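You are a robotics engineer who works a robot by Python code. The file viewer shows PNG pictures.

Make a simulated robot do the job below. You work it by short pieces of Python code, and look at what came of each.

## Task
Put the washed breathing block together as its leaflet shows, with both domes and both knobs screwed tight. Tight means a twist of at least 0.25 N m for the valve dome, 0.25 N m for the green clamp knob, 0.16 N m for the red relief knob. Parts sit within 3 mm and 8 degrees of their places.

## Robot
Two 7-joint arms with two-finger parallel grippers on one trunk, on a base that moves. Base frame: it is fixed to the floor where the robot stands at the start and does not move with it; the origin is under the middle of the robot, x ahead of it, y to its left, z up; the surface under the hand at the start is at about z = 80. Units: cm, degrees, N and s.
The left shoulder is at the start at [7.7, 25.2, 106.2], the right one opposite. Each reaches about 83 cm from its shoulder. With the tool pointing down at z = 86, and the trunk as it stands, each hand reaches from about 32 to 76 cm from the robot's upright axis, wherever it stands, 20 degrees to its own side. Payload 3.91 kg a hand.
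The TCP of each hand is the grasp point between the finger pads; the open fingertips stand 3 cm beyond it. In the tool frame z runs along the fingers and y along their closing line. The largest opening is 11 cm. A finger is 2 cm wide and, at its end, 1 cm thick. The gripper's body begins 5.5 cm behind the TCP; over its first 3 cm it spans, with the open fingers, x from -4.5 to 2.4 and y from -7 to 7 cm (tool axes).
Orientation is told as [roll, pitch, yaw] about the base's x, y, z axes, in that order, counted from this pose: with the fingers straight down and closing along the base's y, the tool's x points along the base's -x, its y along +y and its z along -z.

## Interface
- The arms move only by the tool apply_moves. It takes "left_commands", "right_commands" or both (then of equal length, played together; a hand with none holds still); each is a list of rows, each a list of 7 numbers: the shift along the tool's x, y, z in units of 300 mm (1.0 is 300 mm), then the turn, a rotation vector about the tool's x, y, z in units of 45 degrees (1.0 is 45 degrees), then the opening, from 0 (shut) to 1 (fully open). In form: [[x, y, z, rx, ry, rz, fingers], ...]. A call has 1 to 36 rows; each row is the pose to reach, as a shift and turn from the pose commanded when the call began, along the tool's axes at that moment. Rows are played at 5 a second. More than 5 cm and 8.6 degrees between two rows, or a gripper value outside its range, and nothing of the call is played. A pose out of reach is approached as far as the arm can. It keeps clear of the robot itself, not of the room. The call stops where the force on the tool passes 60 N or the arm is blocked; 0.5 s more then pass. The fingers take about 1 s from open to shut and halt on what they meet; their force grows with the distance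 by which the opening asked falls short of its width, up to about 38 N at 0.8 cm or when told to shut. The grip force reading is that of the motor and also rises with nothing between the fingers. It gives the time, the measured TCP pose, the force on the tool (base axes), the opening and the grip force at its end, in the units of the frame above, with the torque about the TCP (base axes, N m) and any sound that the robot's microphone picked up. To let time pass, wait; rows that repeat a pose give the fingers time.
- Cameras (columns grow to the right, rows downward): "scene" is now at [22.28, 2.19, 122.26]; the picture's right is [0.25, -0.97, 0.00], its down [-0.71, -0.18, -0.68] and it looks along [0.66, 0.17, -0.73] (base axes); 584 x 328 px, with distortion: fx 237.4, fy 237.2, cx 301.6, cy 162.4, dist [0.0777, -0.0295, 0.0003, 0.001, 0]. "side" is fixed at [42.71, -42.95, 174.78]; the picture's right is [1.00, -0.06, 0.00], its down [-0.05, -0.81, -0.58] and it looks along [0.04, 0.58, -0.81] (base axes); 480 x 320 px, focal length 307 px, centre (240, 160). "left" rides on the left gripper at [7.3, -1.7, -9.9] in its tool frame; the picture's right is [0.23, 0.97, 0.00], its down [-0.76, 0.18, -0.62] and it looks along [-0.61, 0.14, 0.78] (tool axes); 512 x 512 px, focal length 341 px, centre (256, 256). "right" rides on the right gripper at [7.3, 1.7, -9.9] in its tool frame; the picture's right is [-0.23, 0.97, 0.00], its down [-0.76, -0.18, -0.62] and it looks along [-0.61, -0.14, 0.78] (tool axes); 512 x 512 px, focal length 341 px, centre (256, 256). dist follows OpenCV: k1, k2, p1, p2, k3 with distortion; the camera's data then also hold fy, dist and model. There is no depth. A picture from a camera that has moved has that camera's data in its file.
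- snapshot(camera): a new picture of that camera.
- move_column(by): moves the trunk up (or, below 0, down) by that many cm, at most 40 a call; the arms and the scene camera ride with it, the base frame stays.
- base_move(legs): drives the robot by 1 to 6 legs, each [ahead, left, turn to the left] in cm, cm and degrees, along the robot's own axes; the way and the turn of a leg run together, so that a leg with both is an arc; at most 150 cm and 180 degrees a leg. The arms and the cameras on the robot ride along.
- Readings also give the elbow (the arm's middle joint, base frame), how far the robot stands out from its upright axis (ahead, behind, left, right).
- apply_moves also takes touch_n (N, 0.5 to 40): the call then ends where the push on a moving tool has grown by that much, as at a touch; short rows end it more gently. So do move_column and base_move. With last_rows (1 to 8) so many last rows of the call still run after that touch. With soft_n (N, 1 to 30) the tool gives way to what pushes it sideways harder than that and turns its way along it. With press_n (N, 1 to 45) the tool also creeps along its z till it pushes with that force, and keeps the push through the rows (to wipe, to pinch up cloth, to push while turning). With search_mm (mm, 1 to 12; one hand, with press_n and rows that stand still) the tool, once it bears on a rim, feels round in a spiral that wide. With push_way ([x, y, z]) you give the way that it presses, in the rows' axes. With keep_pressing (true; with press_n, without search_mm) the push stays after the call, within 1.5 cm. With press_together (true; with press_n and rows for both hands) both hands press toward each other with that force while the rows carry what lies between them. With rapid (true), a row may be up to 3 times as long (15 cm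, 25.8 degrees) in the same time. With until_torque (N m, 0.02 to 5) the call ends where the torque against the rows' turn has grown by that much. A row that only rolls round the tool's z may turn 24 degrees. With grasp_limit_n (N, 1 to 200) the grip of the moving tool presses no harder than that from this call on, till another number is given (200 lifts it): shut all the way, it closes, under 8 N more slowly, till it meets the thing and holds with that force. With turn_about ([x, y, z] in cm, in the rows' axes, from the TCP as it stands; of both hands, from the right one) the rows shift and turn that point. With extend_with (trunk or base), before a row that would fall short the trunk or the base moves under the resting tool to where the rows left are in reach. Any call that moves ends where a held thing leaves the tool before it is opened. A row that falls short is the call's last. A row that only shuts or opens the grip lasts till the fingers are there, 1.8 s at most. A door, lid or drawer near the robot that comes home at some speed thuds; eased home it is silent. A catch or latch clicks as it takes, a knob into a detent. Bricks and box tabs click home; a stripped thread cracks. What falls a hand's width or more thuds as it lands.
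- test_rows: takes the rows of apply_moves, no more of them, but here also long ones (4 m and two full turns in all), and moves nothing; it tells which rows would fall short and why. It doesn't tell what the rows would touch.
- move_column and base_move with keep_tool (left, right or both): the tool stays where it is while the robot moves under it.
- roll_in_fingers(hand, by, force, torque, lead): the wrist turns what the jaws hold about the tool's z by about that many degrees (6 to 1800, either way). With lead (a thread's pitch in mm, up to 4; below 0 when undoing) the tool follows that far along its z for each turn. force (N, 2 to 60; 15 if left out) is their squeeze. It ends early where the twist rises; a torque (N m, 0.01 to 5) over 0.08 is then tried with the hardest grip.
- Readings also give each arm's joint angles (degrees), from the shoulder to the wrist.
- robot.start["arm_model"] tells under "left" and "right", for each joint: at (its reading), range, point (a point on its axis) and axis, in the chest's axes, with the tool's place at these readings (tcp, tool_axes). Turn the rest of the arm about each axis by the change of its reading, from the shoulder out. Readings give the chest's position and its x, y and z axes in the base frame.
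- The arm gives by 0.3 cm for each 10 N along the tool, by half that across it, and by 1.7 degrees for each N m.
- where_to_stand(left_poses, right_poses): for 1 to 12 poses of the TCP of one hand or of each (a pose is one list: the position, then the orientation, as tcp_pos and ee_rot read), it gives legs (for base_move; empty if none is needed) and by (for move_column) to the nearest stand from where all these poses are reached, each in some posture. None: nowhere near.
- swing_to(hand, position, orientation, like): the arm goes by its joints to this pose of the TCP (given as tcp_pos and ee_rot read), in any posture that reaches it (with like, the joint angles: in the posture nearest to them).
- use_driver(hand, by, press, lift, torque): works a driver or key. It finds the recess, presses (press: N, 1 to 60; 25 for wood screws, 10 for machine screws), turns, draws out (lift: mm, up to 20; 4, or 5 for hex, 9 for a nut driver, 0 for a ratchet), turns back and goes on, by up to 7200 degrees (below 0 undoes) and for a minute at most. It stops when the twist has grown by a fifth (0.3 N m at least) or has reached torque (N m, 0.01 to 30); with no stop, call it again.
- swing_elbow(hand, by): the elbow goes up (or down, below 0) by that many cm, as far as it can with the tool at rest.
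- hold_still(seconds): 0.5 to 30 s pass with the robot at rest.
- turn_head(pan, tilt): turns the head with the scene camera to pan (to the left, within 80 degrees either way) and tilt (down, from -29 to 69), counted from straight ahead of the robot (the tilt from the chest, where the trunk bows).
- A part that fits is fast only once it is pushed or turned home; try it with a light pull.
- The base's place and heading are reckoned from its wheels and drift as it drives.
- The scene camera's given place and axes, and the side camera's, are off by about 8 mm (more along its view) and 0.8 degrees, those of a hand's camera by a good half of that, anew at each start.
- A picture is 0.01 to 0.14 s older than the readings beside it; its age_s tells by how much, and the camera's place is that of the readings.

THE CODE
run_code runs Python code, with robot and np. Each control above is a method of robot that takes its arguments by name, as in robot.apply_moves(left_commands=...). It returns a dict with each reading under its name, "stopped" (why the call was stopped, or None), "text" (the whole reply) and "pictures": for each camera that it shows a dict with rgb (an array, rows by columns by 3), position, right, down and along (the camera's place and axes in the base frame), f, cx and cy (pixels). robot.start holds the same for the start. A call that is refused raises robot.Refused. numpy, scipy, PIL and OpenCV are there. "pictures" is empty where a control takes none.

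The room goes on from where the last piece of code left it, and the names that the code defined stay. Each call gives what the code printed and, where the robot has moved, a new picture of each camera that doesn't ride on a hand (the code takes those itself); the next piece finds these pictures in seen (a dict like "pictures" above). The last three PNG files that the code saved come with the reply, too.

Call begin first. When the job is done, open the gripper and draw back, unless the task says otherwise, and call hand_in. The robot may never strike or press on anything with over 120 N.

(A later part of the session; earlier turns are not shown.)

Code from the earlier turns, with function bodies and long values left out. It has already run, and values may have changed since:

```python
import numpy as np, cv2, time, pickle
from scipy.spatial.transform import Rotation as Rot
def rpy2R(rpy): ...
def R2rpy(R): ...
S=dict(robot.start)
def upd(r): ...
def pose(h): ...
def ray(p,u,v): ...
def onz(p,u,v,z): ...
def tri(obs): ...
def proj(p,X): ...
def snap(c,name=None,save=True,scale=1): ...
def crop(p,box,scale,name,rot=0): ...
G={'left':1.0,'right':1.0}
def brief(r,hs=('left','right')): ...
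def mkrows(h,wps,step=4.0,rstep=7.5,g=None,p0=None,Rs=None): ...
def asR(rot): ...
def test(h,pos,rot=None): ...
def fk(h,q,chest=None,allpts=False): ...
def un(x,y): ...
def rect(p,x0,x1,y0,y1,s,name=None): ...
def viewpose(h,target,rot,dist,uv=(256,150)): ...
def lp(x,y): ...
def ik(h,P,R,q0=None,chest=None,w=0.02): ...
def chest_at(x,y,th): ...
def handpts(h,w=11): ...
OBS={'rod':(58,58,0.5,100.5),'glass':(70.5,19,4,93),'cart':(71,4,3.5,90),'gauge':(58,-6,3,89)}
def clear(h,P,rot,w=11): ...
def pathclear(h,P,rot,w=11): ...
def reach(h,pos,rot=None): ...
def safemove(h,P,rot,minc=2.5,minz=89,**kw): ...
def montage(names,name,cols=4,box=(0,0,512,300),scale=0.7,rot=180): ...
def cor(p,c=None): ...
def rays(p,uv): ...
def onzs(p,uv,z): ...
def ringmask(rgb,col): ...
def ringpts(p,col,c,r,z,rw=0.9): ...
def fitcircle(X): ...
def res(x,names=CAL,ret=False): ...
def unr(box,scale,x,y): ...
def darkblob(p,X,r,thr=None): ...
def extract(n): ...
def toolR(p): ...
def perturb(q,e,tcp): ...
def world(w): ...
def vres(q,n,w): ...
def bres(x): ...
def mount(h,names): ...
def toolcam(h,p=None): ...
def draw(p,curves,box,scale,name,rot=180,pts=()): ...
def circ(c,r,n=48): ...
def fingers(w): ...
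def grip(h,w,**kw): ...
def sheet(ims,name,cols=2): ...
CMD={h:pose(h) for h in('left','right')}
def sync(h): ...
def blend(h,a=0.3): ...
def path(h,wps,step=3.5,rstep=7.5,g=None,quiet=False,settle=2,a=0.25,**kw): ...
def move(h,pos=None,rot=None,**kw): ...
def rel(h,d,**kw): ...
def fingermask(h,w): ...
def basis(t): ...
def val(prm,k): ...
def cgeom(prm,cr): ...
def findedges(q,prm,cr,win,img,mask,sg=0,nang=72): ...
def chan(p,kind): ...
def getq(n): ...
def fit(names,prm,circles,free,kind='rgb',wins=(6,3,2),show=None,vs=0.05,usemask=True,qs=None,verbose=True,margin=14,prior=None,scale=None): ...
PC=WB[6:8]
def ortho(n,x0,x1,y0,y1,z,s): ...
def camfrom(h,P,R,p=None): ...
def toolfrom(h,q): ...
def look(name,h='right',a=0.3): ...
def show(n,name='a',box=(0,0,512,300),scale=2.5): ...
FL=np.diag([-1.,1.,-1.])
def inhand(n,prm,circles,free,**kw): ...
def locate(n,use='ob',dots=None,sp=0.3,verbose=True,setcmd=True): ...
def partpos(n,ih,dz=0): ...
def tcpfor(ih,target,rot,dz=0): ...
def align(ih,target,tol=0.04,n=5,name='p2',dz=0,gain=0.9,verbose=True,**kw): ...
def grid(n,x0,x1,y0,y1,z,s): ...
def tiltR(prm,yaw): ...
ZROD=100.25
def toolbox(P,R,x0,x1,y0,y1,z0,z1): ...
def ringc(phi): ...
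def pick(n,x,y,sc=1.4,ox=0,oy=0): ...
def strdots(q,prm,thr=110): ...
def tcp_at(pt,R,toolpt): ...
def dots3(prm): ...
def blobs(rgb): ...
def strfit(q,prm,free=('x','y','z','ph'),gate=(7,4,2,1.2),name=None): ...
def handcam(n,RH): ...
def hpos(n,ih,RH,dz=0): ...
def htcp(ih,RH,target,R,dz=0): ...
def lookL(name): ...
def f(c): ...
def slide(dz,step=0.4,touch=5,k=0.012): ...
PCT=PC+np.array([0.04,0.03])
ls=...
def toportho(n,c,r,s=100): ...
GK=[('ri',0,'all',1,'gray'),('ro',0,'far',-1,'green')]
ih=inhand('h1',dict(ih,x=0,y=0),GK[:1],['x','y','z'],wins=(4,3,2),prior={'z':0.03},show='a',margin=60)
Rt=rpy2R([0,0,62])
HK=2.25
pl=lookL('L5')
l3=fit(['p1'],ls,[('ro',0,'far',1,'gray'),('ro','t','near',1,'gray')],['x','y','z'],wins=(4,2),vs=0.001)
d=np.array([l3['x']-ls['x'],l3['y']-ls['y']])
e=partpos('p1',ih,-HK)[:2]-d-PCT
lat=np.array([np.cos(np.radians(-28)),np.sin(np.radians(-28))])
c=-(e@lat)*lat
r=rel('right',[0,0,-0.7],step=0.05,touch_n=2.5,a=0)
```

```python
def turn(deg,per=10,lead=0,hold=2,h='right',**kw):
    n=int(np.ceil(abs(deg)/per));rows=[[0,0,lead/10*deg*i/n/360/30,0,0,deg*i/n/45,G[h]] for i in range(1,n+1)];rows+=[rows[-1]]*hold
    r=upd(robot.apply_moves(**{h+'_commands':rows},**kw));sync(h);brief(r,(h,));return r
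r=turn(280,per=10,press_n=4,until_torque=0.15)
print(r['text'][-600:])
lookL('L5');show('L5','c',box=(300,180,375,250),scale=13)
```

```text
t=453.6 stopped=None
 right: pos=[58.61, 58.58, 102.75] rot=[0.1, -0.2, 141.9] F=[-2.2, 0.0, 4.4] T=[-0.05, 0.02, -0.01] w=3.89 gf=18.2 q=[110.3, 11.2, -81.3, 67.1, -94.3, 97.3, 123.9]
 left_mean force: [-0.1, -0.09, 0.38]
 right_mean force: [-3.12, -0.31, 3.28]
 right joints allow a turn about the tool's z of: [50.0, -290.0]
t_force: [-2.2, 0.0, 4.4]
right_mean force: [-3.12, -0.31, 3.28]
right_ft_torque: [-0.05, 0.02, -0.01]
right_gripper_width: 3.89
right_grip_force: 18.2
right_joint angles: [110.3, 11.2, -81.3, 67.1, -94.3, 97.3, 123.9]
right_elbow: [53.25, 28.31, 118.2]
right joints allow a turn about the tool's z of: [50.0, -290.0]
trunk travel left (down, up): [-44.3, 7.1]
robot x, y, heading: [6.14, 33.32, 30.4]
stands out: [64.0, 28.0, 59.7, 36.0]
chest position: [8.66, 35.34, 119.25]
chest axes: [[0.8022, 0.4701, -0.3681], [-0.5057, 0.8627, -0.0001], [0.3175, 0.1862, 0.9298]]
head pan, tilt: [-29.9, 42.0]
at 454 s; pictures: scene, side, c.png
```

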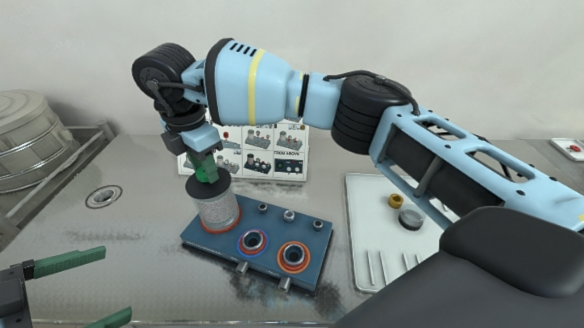

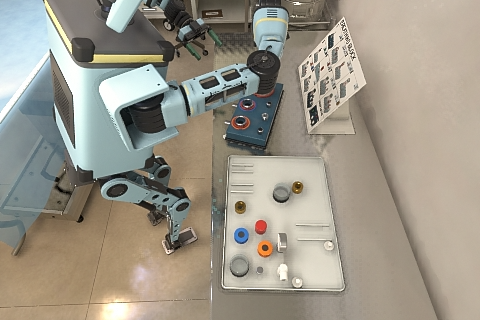

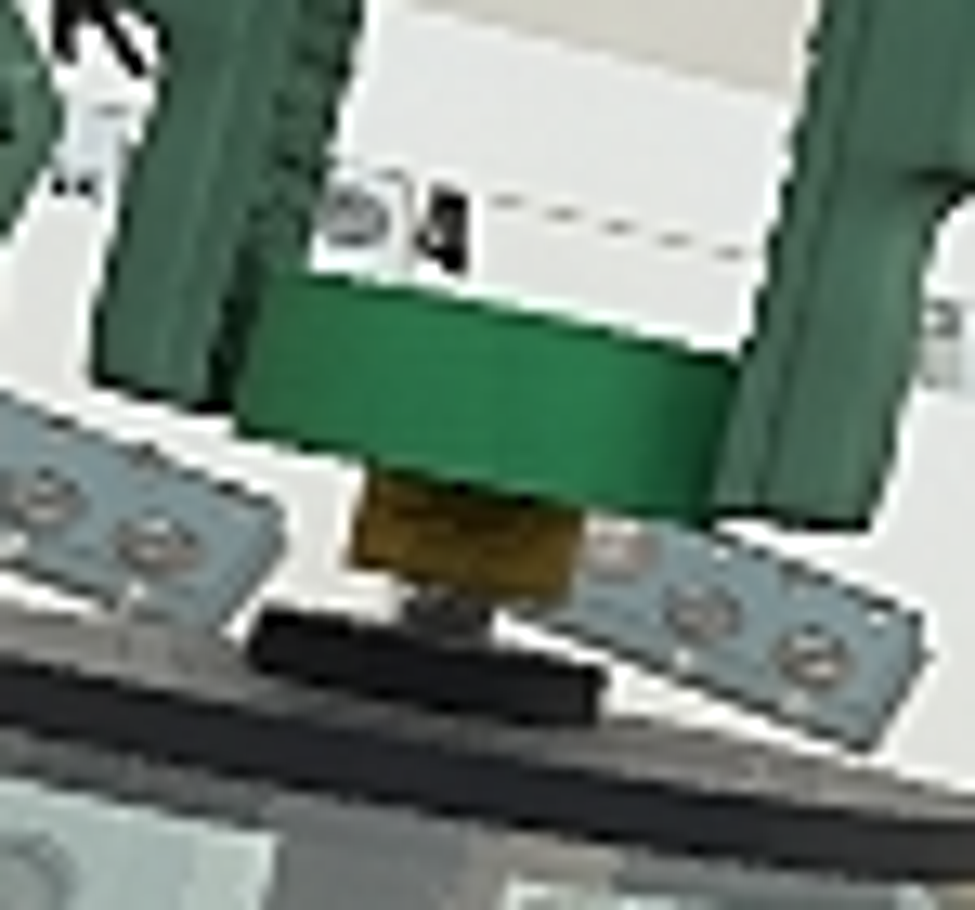

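```python
def regrip(back,wopen,limit=20,dz=0.0,shift=(0,0)):
    grip('right',wopen)
    if dz or any(shift): rel('right',[shift[0],shift[1],dz],quiet=True,a=0,settle=0)
    n=int(np.ceil(back/20));P,R=CMD['right']
    rows=[[0,0,0,0,0,-back*i/n/45,G['right']] for i in range(1,n+1)];rows+=[rows[-1]]*2
    r=upd(robot.apply_moves(right_commands=rows));sync('right')
    if r['stopped']: brief(r,('right',))
    return r
def center(prm,circles,target_z_in_hand=None,**kw):
    look('cc',a=0);i=inhand('cc',prm,circles,['x','y'],**kw);P,R=CMD['right']
    d=R@FL@np.array([i['x'],i['y']+0.04,0])
    if np.linalg.norm(d)>0.04: rel('right',d,quiet=True,a=0)
    return i
for k in range(3):
    regrip(280,5.0,dz=0.06)
    center(dict(ih,z=-1.88),GK[:1],wins=(5,3,2))
    r=grip('right',0,grasp_limit_n=25);print('F',r['right_mean force'],r['right_ft_torque'],r['right_gripper_width'])
    r=turn(280,per=8.5,press_n=3,until_torque=0.1,hold=1)
    if r['stopped']: break
lookL('L5');show('L5','c',box=(300,180,375,250),scale=13)
```

```text
{'x': 0.109, 'y': -0.005, 'z': -1.88, 'ri': 0.44, 'ro': 1.92} n [72] medres px 0.26 maxoff 0.0
F [-0.48, 0.31, -0.19] [0.0, 0.0, -0.02] 3.88
t=467.9 stopped=None
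 right: pos=[58.64, 58.6, 102.65] rot=[0.2, -0.1, 142.1] F=[-4.1, -0.5, 2.7] T=[0.09, 0.08, 0.03] w=3.88 gf=21.3 q=[109.2, 11.0, -79.7, 67.1, -95.8, 98.1, 123.7]
 right joints allow a turn about the tool's z of: [50.0, -290.0]
{'x': 0.063, 'y': -0.034, 'z': -1.88, 'ri': 0.44, 'ro': 1.92} n [72] medres px 0.22 maxoff 0.0
F [-0.18, -0.14, -0.12] [-0.03, -0.05, -0.01] 3.78
t=482.2 stopped=None
 right: pos=[58.54, 58.59, 102.49] rot=[0.1, -0.4, 142.0] F=[-3.6, -0.8, 4.0] T=[-0.01, 0.14, 0.06] w=3.78 gf=22.1 q=[108.6, 11.0, -79.0, 67.1, -96.3, 98.3, 123.8]
 right joints allow a turn about the tool's z of: [50.0, -290.0]
{'x': 0.121, 'y': -0.101, 'z': -1.88, 'ri': 0.44, 'ro': 1.92} n [71] medres px 0.33 maxoff 0.0
F [-1.13, 0.54, 0.04] [0.0, -0.02, -0.04] 3.9
t=497.4 stopped=None
 right: pos=[58.56, 58.72, 102.28] rot=[0.3, -0.1, 141.8] F=[-6.9, -3.5, 4.4] T=[-0.03, 0.25, 0.04] w=3.87 gf=20.9 q=[108.2, 10.6, -78.7, 66.5, -97.1, 98.8, 123.6]
 right joints allow a turn about the tool's z of: [50.0, -290.0]
at 497 s; pictures: scene, side, c.png
```

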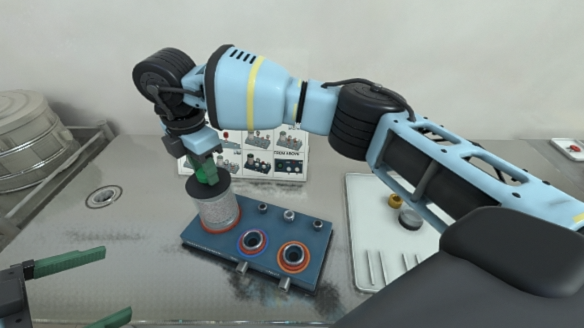

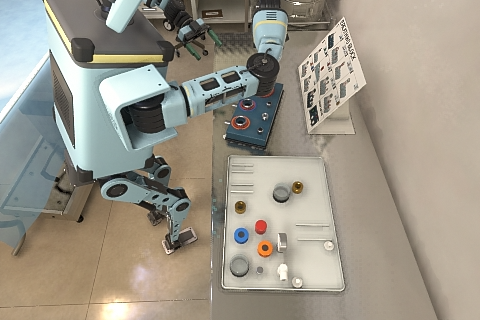

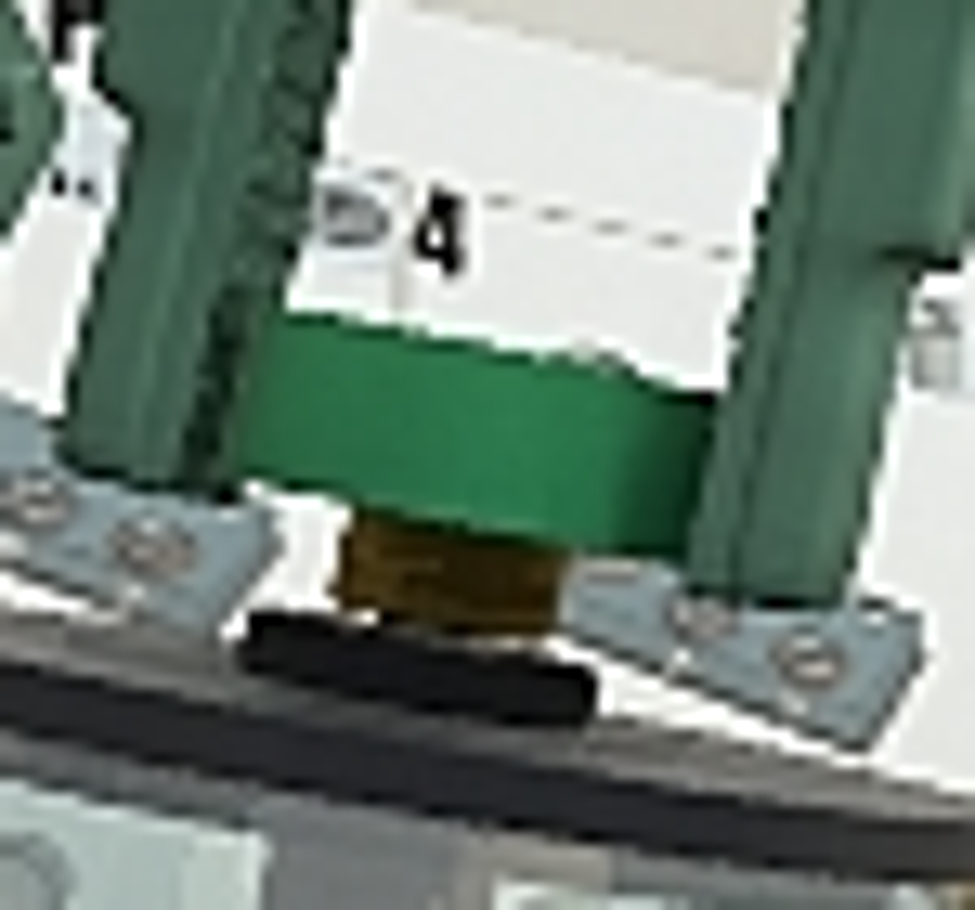

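```python
LO=[('ro',0,'far',1,'gray'),('ro','t','near',1,'gray')]
def center_green():
    look('cc',a=0);l=inhand('cc',dict(ls,x=0,y=0,z=-4.4),LO,['x','y','z'],wins=(10,5,2))
    return center(dict(ih,x=0,y=-0.04,z=l['z']+0.55+0.1+2.15),GK[:1],wins=(5,3,2))
regrip(280,5.0,dz=0.15)
center_green();center_green()
r=grip('right',0,grasp_limit_n=25);print('F',r['right_mean force'],r['right_ft_torque'],r['right_gripper_width'])
r=turn(280,per=8.5,press_n=2,until_torque=0.1,hold=1)
lookL('L5');show('L5','c',box=(300,180,375,250),scale=13);look('p1',a=0);show('p1','b')
```

```text
{'x': -0.242, 'y': 0.099, 'z': -4.167, 'ro': 4.719, 't': -0.385, 'ri': 0.473, 'rh': 1.376, 'h': 0.547} n [48] medres px 0.08 maxoff 0.0
{'x': -0.304, 'y': 0.03, 'z': -1.367, 'ri': 0.44, 'ro': 1.92} n [72] medres px 0.22 maxoff 0.0
{'x': 0.11, 'y': 0.07, 'z': -4.177, 'ro': 4.719, 't': -0.385, 'ri': 0.473, 'rh': 1.376, 'h': 0.547} n [48] medres px 0.11 maxoff 0.0
{'x': 0.059, 'y': -0.004, 'z': -1.377, 'ri': 0.44, 'ro': 1.92} n [72] medres px 0.25 maxoff 0.0
F [0.06, 0.02, -0.22] [0.01, -0.04, -0.03] 3.88
t=512.6 stopped=None
 right: pos=[58.67, 58.72, 102.07] rot=[0.0, 0.0, 142.1] F=[0.8, -1.7, 2.8] T=[0.18, -0.03, 0.09] w=3.88 gf=22.3 q=[108.0, 11.1, -78.5, 67.5, -97.5, 98.5, 123.8]
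 right joints allow a turn about the tool's z of: [50.0, -290.0]
at 513 s; pictures: scene, side, c.png, b.png
```

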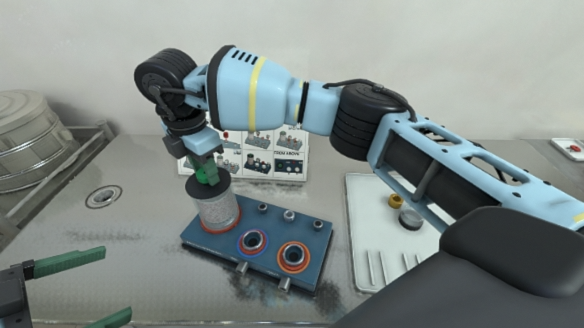

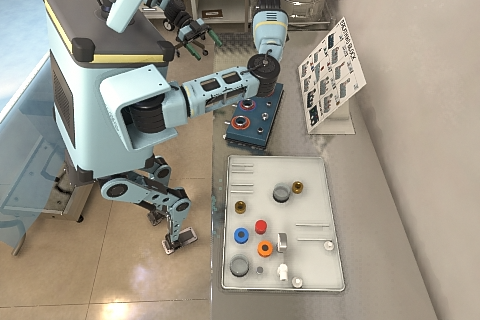

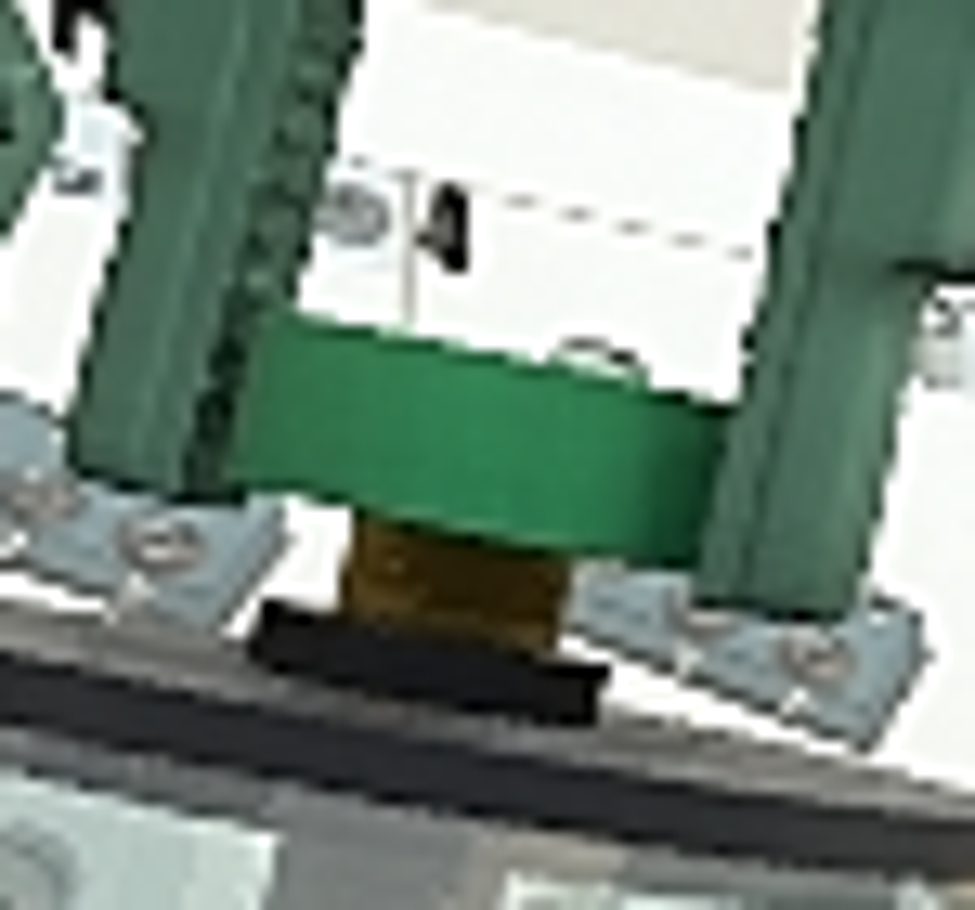

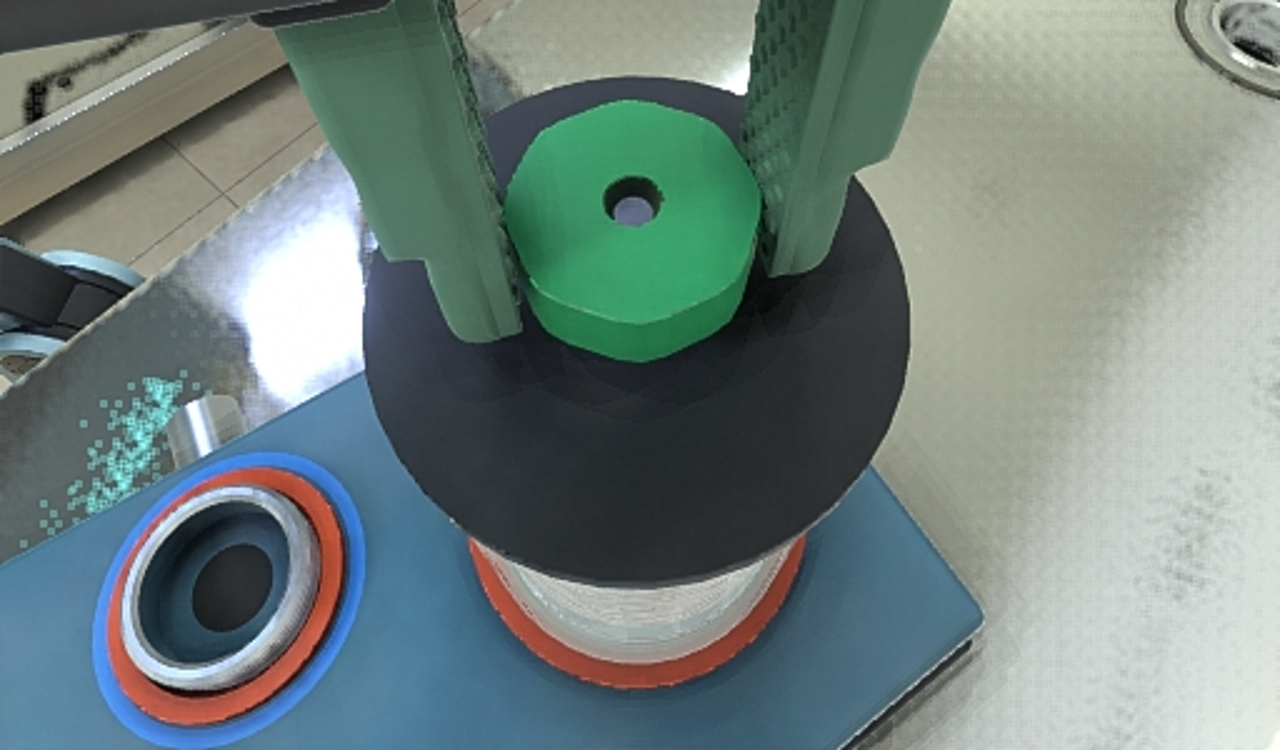

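```python
def torque(n=4,h='right'):
    T=[];F=[]
    for i in range(n):
        r=upd(robot.hold_still(seconds=0.5));T.append(r[h+'_ft_torque']);F.append(r[h+'_mean force'])
        ex=[k for k in r if k not in robot.start and 'mean force' not in k]
        if ex: print({k:r[k] for k in ex})
    return np.mean(T,0),np.mean(F,0)
def rollrows(deg,per=2,hold=1,**kw):
    n=max(1,int(np.ceil(abs(deg)/per)));rows=[[0,0,0,0,0,deg*i/n/45,G['right']] for i in range(1,n+1)];rows+=[rows[-1]]*hold
    r=upd(robot.apply_moves(right_commands=rows,**kw))
    P,R=CMD['right'];CMD['right']=(P,R@Rot.from_rotvec([0,0,np.radians(deg)]).as_matrix())
    if r['stopped']: sync('right')
    ex={k:r[k] for k in r if k not in robot.start and 'mean force' not in k and 'joints allow' not in k}
    if ex or r['stopped']: print(r['stopped'],ex)
    return r
regrip(180,5.0,dz=0.2)
T0,F0=torque(6);print('zero',np.round(T0,3),F0)
center_green();center_green()
r=grip('right',0,grasp_limit_n=200);print('F',r['right_mean force'],r['right_gripper_width'],r['right_grip_force'])
for k in range(8):
    rollrows(6);T,F=torque(3);print(k,'yaw',S['right_ee_rot'][2],'Tz',round(T[2]-T0[2],3),F,S['right_gripper_width'])
    if T[2]-T0[2]>0.2: break
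```

```text
zero [ 0. -0. -0.] [ 0.11  0.03 -0.08]
{'x': -0.068, 'y': 0.041, 'z': -4.23, 'ro': 4.719, 't': -0.385, 'ri': 0.473, 'rh': 1.376, 'h': 0.547} n [49] medres px 0.17 maxoff 0.0
{'x': -0.037, 'y': -0.003, 'z': -1.43, 'ri': 0.44, 'ro': 1.92} n [72] medres px 0.16 maxoff 0.0
{'x': -0.067, 'y': 0.041, 'z': -4.232, 'ro': 4.719, 't': -0.385, 'ri': 0.473, 'rh': 1.376, 'h': 0.547} n [49] medres px 0.17 maxoff 0.0
{'x': -0.036, 'y': -0.003, 'z': -1.432, 'ri': 0.44, 'ro': 1.92} n [72] medres px 0.16 maxoff 0.0
F [-0.29, -0.42, 0.22] 3.87 38.4
0 yaw -43.8 Tz 0.042 [-2.69 -0.48 -0.07] 3.87
1 yaw -49.7 Tz 0.068 [ 0.05  0.21 -0.02] 3.87
2 yaw -55.9 Tz 0.082 [-2.46 -0.42 -0.04] 3.87
3 yaw -61.9 Tz 0.068 [-2.72 -0.19 -0.02] 3.87
4 yaw -68.0 Tz 0.082 [0.03 0.03 0.19] 3.87
5 yaw -74.0 Tz 0.062 [ 0.16  0.17 -0.24] 3.87
6 yaw -79.6 Tz 0.072 [ 0.32 -0.02  0.05] 3.87
7 yaw -85.7 Tz 0.068 [0.23 0.21 0.06] 3.87
at 541 s; pictures: scene, side
```

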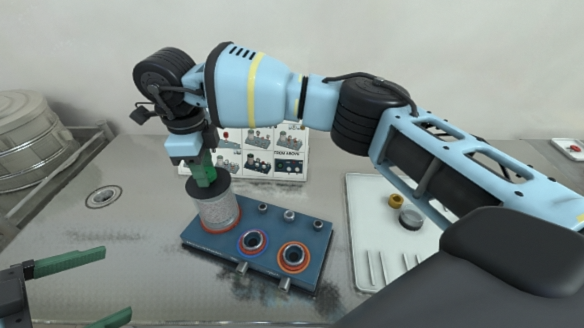

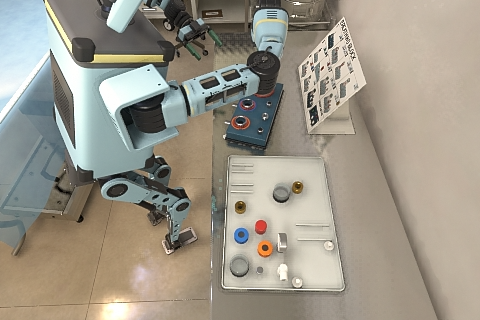

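```python
for k in range(6):
    r=rollrows(24,per=3,until_torque=0.1);T,F=torque(3);print(k,'yaw',S['right_ee_rot'][2],'Tz',round(T[2],3),F,S['right_gripper_width'],S['right_joint angles'][6])
    if T[2]>0.14 or r['stopped']: break
```

```text
stopped in row 3 (right hand): the torque grew by the amount asked; the commanded pose is now the measured one {'stopped in row 3 (right hand)': 'the torque grew by the amount asked; the commanded pose is now the measured one'}
0 yaw -88.7 Tz -0.067 [-0.11 -0.11  0.11] 3.87 -5.4
at 543 s; pictures: scene, side
```

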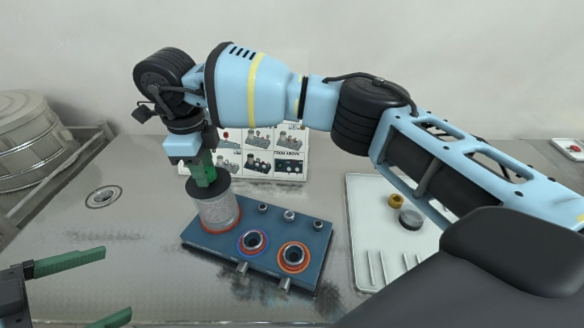

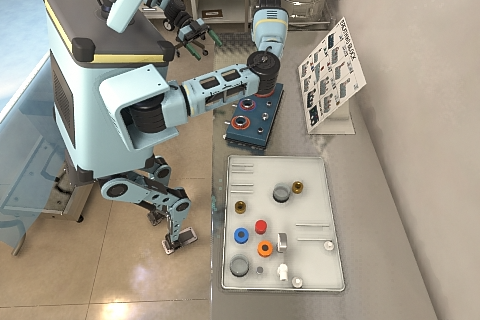

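```python
for k in range(10):
    r=rollrows(2,hold=0);t0=r['right_ft_torque'][2];T,F=torque(3);print(k,'yaw',S['right_ee_rot'][2],'first',t0,'Tz',round(T[2],3),F,S['right_gripper_width'])
    if max(T[2],t0)>0.24: break
look('p1',a=0);show('p1','b')
```

```text
0 yaw -90.2 first 0.21 Tz 0.08 [0.19 0.14 0.29] 3.87
1 yaw -92.4 first 0.16 Tz 0.09 [ 0.16 -0.01  0.15] 3.87
2 yaw -94.2 first 0.18 Tz 0.083 [ 0.1  -0.01 -0.01] 3.87
3 yaw -96.4 first 0.15 Tz 0.09 [ 0.11 -0.19  0.08] 3.87
4 yaw -98.4 first 0.18 Tz 0.087 [ 0.16 -0.14 -0.13] 3.87
5 yaw -100.4 first 0.2 Tz 0.11 [ 0.19  0.13 -0.13] 3.87
6 yaw -102.2 first 0.26 Tz 0.093 [ 0.49 -0.32  0.  ] 3.87
at 557 s; pictures: scene, side, b.png
```

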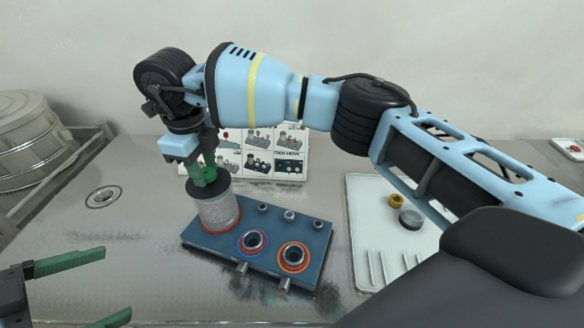

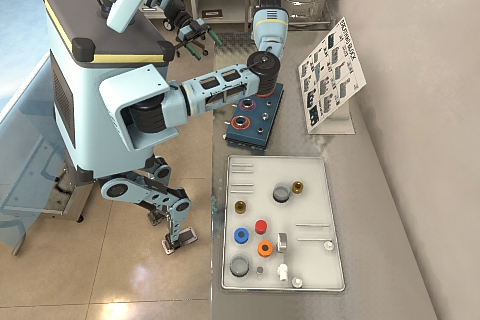

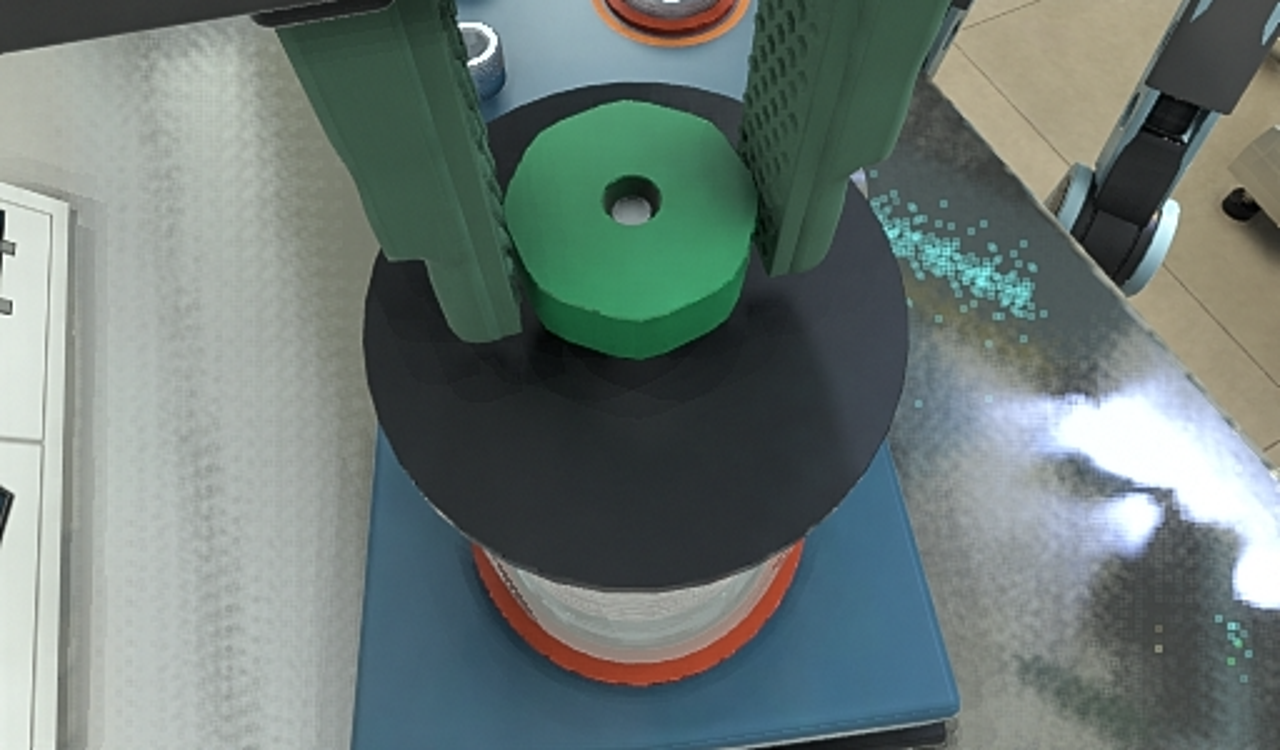

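```python
def unload(wopen):
    grip('right',wopen);grip('right',0,grasp_limit_n=200);T,F=torque(2);return T[2]
def probe(thr,deg=30,per=1):
    y0=S['right_joint angles'][6];R_=pose('right')[1]
    r=rollrows(deg,per=per,hold=0,until_torque=thr)
    a=np.degrees(Rot.from_matrix(R_.T@pose('right')[1]).as_rotvec()[2])
    print('thr',thr,'turned',round(a,1),'stopped',bool(r['stopped']),'Tz end',r['right_ft_torque'][2],'q7',S['right_joint angles'][6],'F',r['right_wrist_force'],'w',r['right_gripper_width'])
    return r,a
for thr in(0.18,0.22,0.26):
    print('base',round(unload(4.6),3));r,a=probe(thr)
```

```text
base 0.0
stopped in row 3 (right hand): the torque grew by the amount asked; the commanded pose is now the measured one {'stopped in row 3 (right hand)': 'the torque grew by the amount asked; the commanded pose is now the measured one'}
thr 0.18 turned 0.6 stopped True Tz end -0.08 q7 8.9 F [-0.1, -0.7, 0.4] w 3.87
base -0.015
stopped in row 12 (right hand): the torque grew by the amount asked; the commanded pose is now the measured one {'stopped in row 12 (right hand)': 'the torque grew by the amount asked; the commanded pose is now the measured one'}
thr 0.22 turned 10.1 stopped True Tz end -0.09 q7 18.7 F [-1.4, 0.0, 0.5] w 3.86
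base 0.0
stopped in row 19 (right hand): the torque grew by the amount asked; the commanded pose is now the measured one {'stopped in row 19 (right hand)': 'the torque grew by the amount asked; the commanded pose is now the measured one'}
thr 0.26 turned 17.0 stopped True Tz end -0.14 q7 35.5 F [0.5, 0.7, 0.6] w 3.87
at 576 s; pictures: scene, side
```

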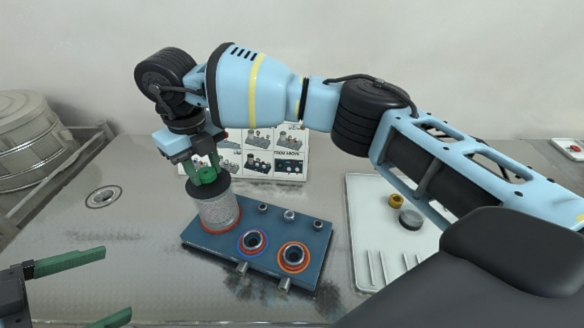

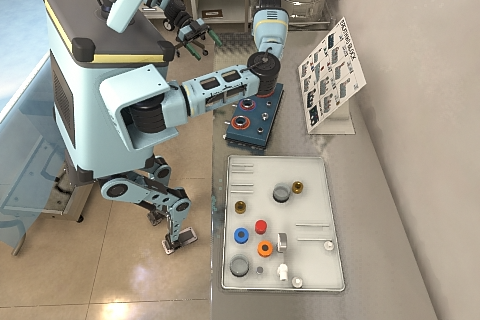

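```python
for thr in(0.30,0.34):
    print('base',round(unload(4.6),3));r,a=probe(thr,deg=32)
vals=[]
for k in range(4):
    r=rollrows(1.5,hold=0);vals.append(r['right_ft_torque'][2])
print(vals,torque(3),S['right_joint angles'][6])
lookL('L5');show('L5','c',box=(260,0,460,260),scale=4);look('p1',a=0);show('p1','b')
```

```text
base 0.005
stopped in row 17 (right hand): the torque grew by the amount asked; the commanded pose is now the measured one {'stopped in row 17 (right hand)': 'the torque grew by the amount asked; the commanded pose is now the measured one'}
thr 0.3 turned 15.6 stopped True Tz end -0.1 q7 50.6 F [0.4, 0.8, -1.3] w 3.9
base -0.01
stopped in row 17 (right hand): the torque grew by the amount asked; the commanded pose is now the measured one {'stopped in row 17 (right hand)': 'the torque grew by the amount asked; the commanded pose is now the measured one'}
thr 0.34 turned 15.1 stopped True Tz end -0.1 q7 65.5 F [-0.3, 0.5, 0.5] w 3.86
[0.32, 0.34, 0.32, 0.32] (array([0.01, 0.  , 0.14]), array([ 0.33, -0.47,  0.03])) 71.1
at 596 s; pictures: scene, side, c.png, b.png
```

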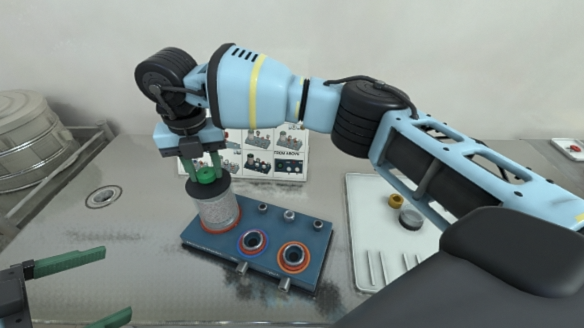

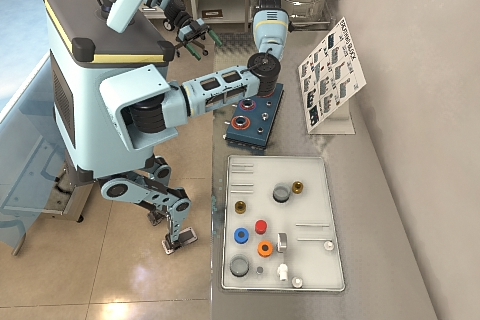

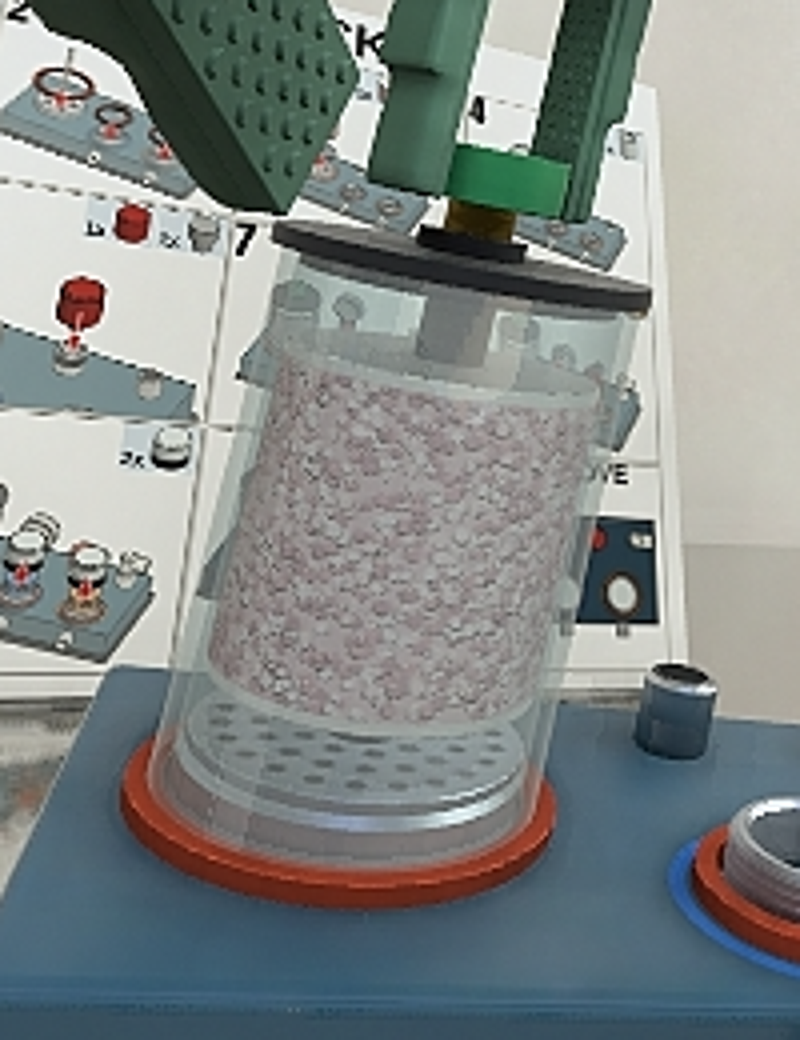

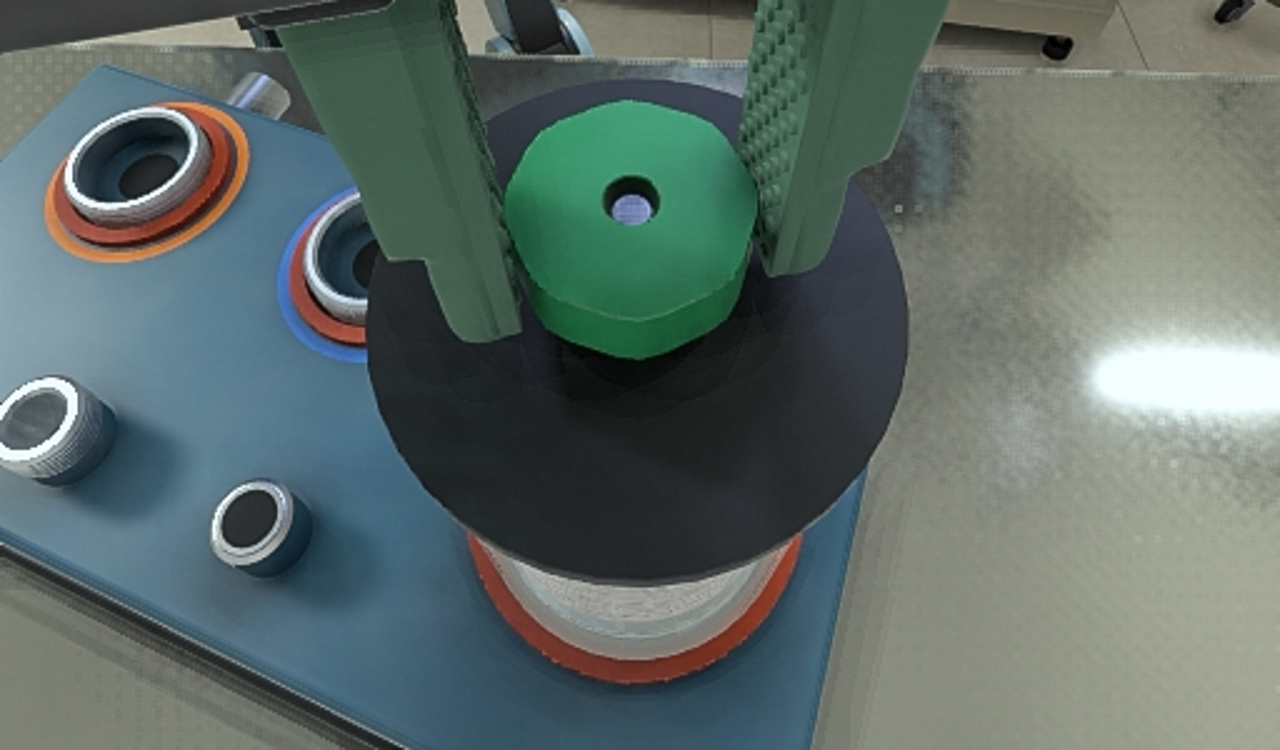

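```python
grip('right',6)
rel('right',[0,0,7],step=2,quiet=True)
rollrows(-200,per=20)
OBS['rod']=(58.6,58.5,4.8,101.2)
path('right',[([52,45,108],[0,0,35])],g=1,quiet=True)
look('k8');locate('k8');show('k8','b')
path('right',[([58,25,104],[0,0,0]),([57,0,100],[0,0,-30]),([51,-15,94],[0,0,-40])],g=6/11,quiet=True);look('w0')
move('right',[51,-16,93],[0,0,-110],quiet=True);look('w1')
move('right',[50,-15,92],[0,-30,-60],quiet=True);look('w2')
move('right',[52,-12,93],[0,-25,-10],quiet=True);look('w3')
montage(['w0','w1','w2','w3'],'a',cols=2,scale=1.4)
```

```text
locate k8 shift [-0.06 -0.13 -0.02] rot [-0.03 -0.    0.12] {'b': 54} ['g', 'e'] res 0.29
at 614 s; pictures: scene, side, b.png, a.png
```

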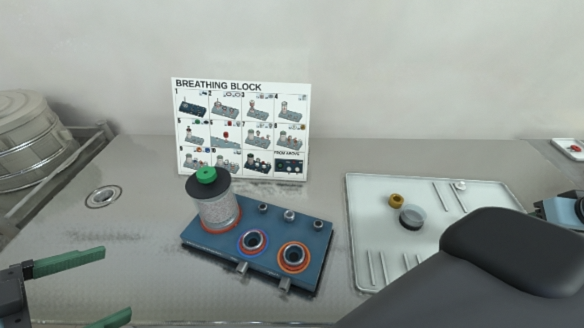

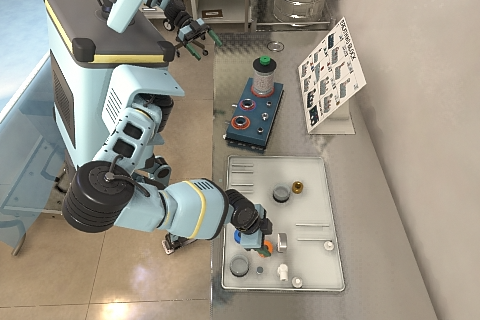

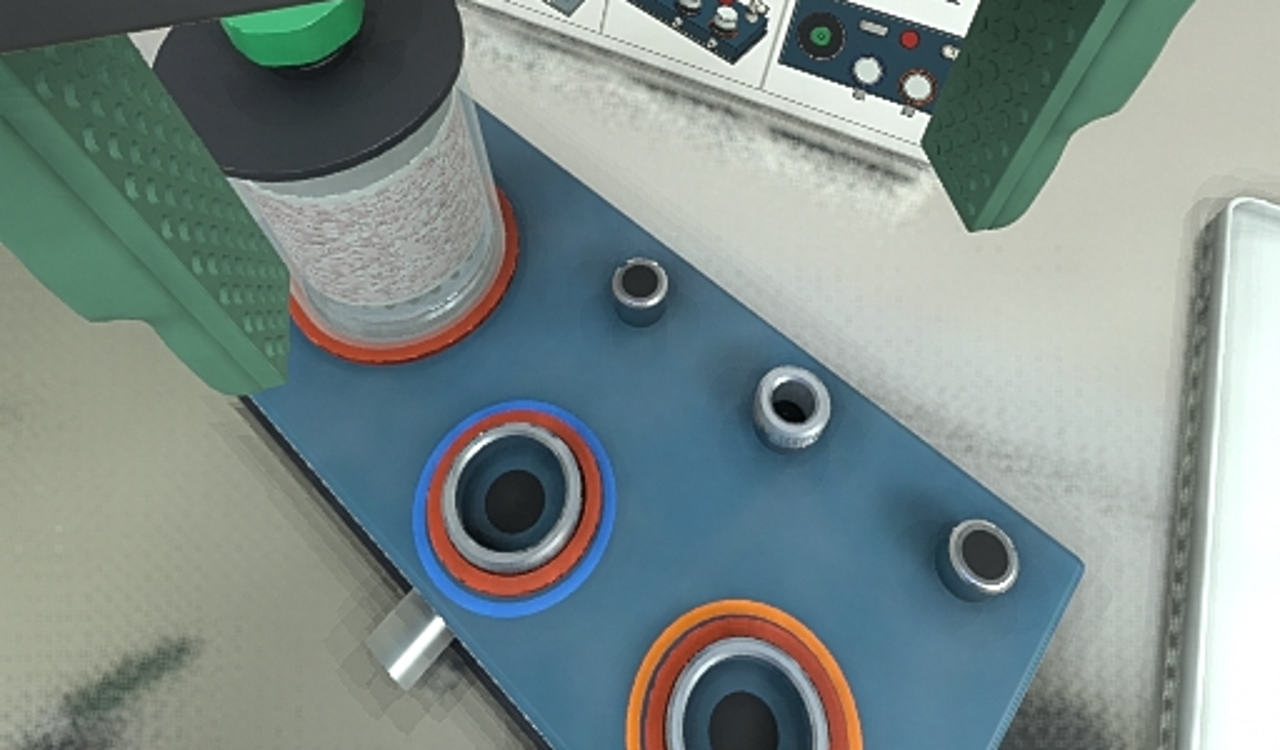

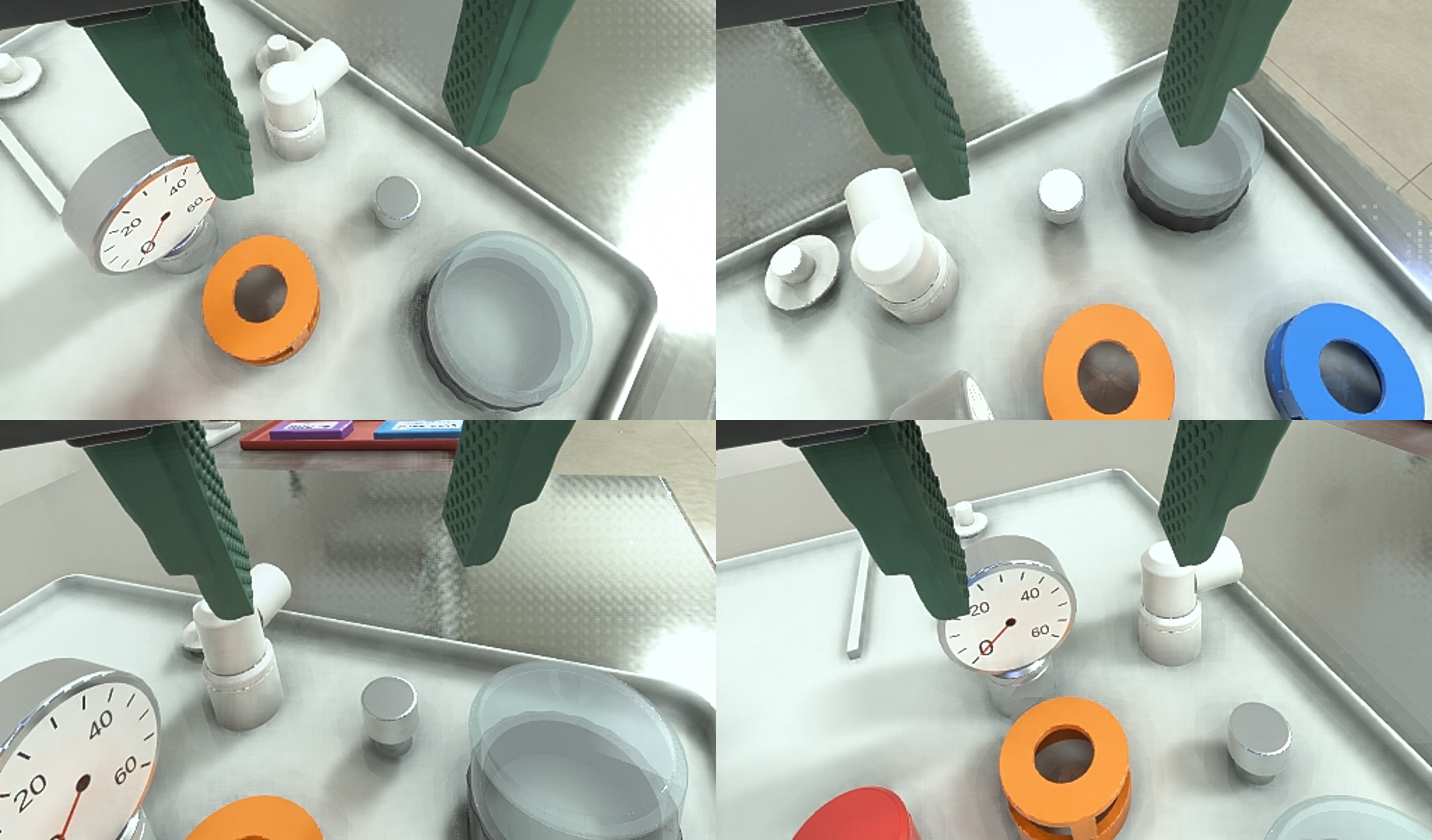

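```python
g0=tri([pick('w0',398,197),pick('w1',1061,190,ox=716),pick('w2',389,699,oy=420),pick('w3',1260,728,ox=716,oy=420)]);print(g0)
POP=[('ro',0,'all',0,'gray')]
pp=fit(['w0','w1','w2','w3'],dict(x=g0[0][0],y=g0[0][1],z=g0[0][2],ro=1.0),[('ro',0,'far',0,'gray')],['x','y','z','ro'],wins=(4,2))
ims=[]
for n in('w1','w2','w3'):
    q=getq(n);c=np.array([pp['x'],pp['y'],pp['z']]);u,v=proj(q,c-[0,0,1])[0];box=(int(u)-40,int(v)-40,int(u)+40,int(v)+40)
    ims.append(draw(q,[circ(c,pp['ro'],30),circ(c-[0,0,1.2],pp['ro'],30),(circ([c[0],c[1],80.4],0.65,30),(255,0,0))],box,5.8,None))
sheet(ims,'a',3)
print('dome2',tri([pick('w0',517,311),pick('w2',580,742,oy=420),pick('w1',1198,140,ox=716)]))
print('orange',tri([pick('w0',261,293),pick('w1',1109,377,ox=716),pick('w3',1064,754,ox=716,oy=420)]))
print('elbow top',tri([pick('w0',288,80),pick('w1',883,252,ox=716),pick('w3',1166,556,ox=716,oy=420)]))
print('gauge centre',tri([pick('w0',165,217),pick('w2',83,783,oy=420),pick('w3',1011,622,ox=716,oy=420)]))
```

```text
(array([ 50.65, -17.54,  82.79]), [0.03, 0.08, 0.05, 0.05])
{'x': 50.673, 'y': -17.509, 'z': 82.924, 'ro': 0.962} n [37, 37, 37, 37] medres px 0.13 maxoff 0.06
dome2 (array([ 44.5 , -15.96,  84.02]), [0.09, 0.11, 0.19])
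orange (array([ 52.86, -10.93,  82.68]), [0.03, 0.02, 0.02])
elbow top (array([ 57.49, -18.04,  85.64]), [0.15, 0.06, 0.1])
gauge centre (array([ 56.72, -10.5 ,  85.79]), [0.02, 0.02, 0.03])
at 614 s; pictures: a.png
```

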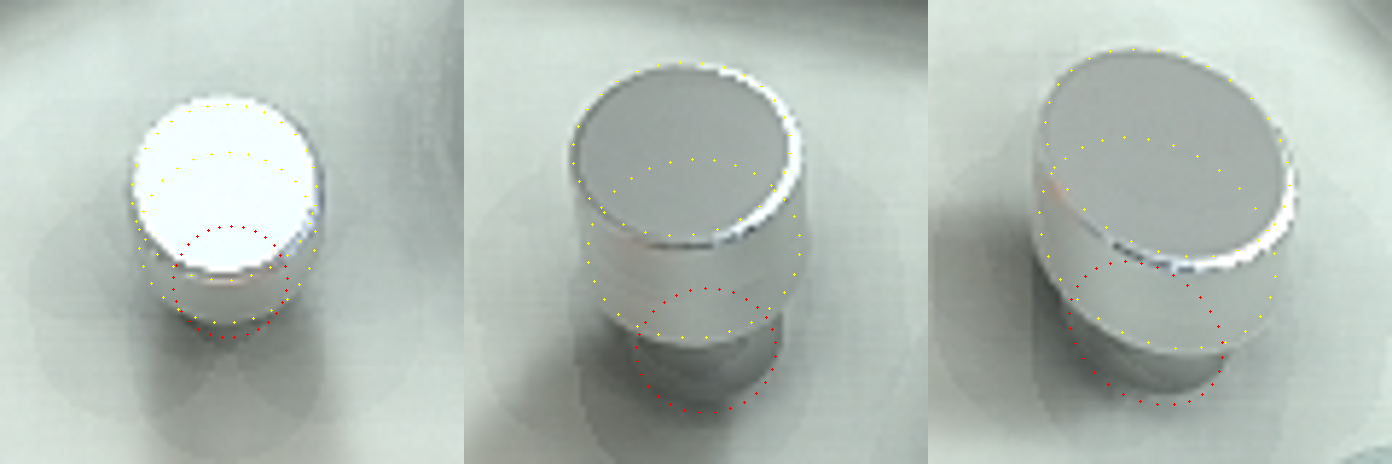

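```python
yw=[0,0,-20];pp['z']=82.88;pp['ro']=0.98
path('right',[([pp['x'],pp['y'],93],yw)],g=3.4/11,quiet=True);grip('right',3.4)
move('right',[pp['x'],pp['y'],87],yw,step=1,touch_n=3,quiet=True)
PF=[('ro',0,'far',0,'gray')]
look('g');p2=fit(['g'],pp,PF,['x','y'],wins=(5,3,2),vs=0.001,show='a',margin=25)
move('right',[p2['x'],p2['y'],pp['z']+3-1.0],yw,step=0.3,touch_n=3,a=0)
look('g',a=0);ih=inhand('g',dict(pp,x=0,y=0,z=-2.0),PF,['x','y'],wins=(5,3,2),show='b',margin=45)
```

```text
{'x': 50.713, 'y': -17.536, 'z': 82.88, 'ro': 0.98} n [38] medres px 0.14 maxoff 0.0
t=620.6 stopped=None
 right: pos=[50.78, -17.69, 84.96] rot=[0.0, 0.1, -19.9] F=[-0.5, 0.5, -0.5] T=[-0.02, -0.02, -0.01] w=3.37 gf=0.0 q=[73.0, 118.1, -101.5, 101.9, -77.6, 42.4, -153.2]
 left_mean force: [0.08, -0.05, -0.38]
 right_mean force: [0.01, 0.47, -0.03]
 right joints allow a turn about the tool's z of: [360.0, -20.0]
{'x': -0.067, 'y': 0.005, 'z': -2.0, 'ro': 0.98} n [38] medres px 0.2 maxoff 0.0
at 621 s; pictures: scene, side, a.png, b.png
```

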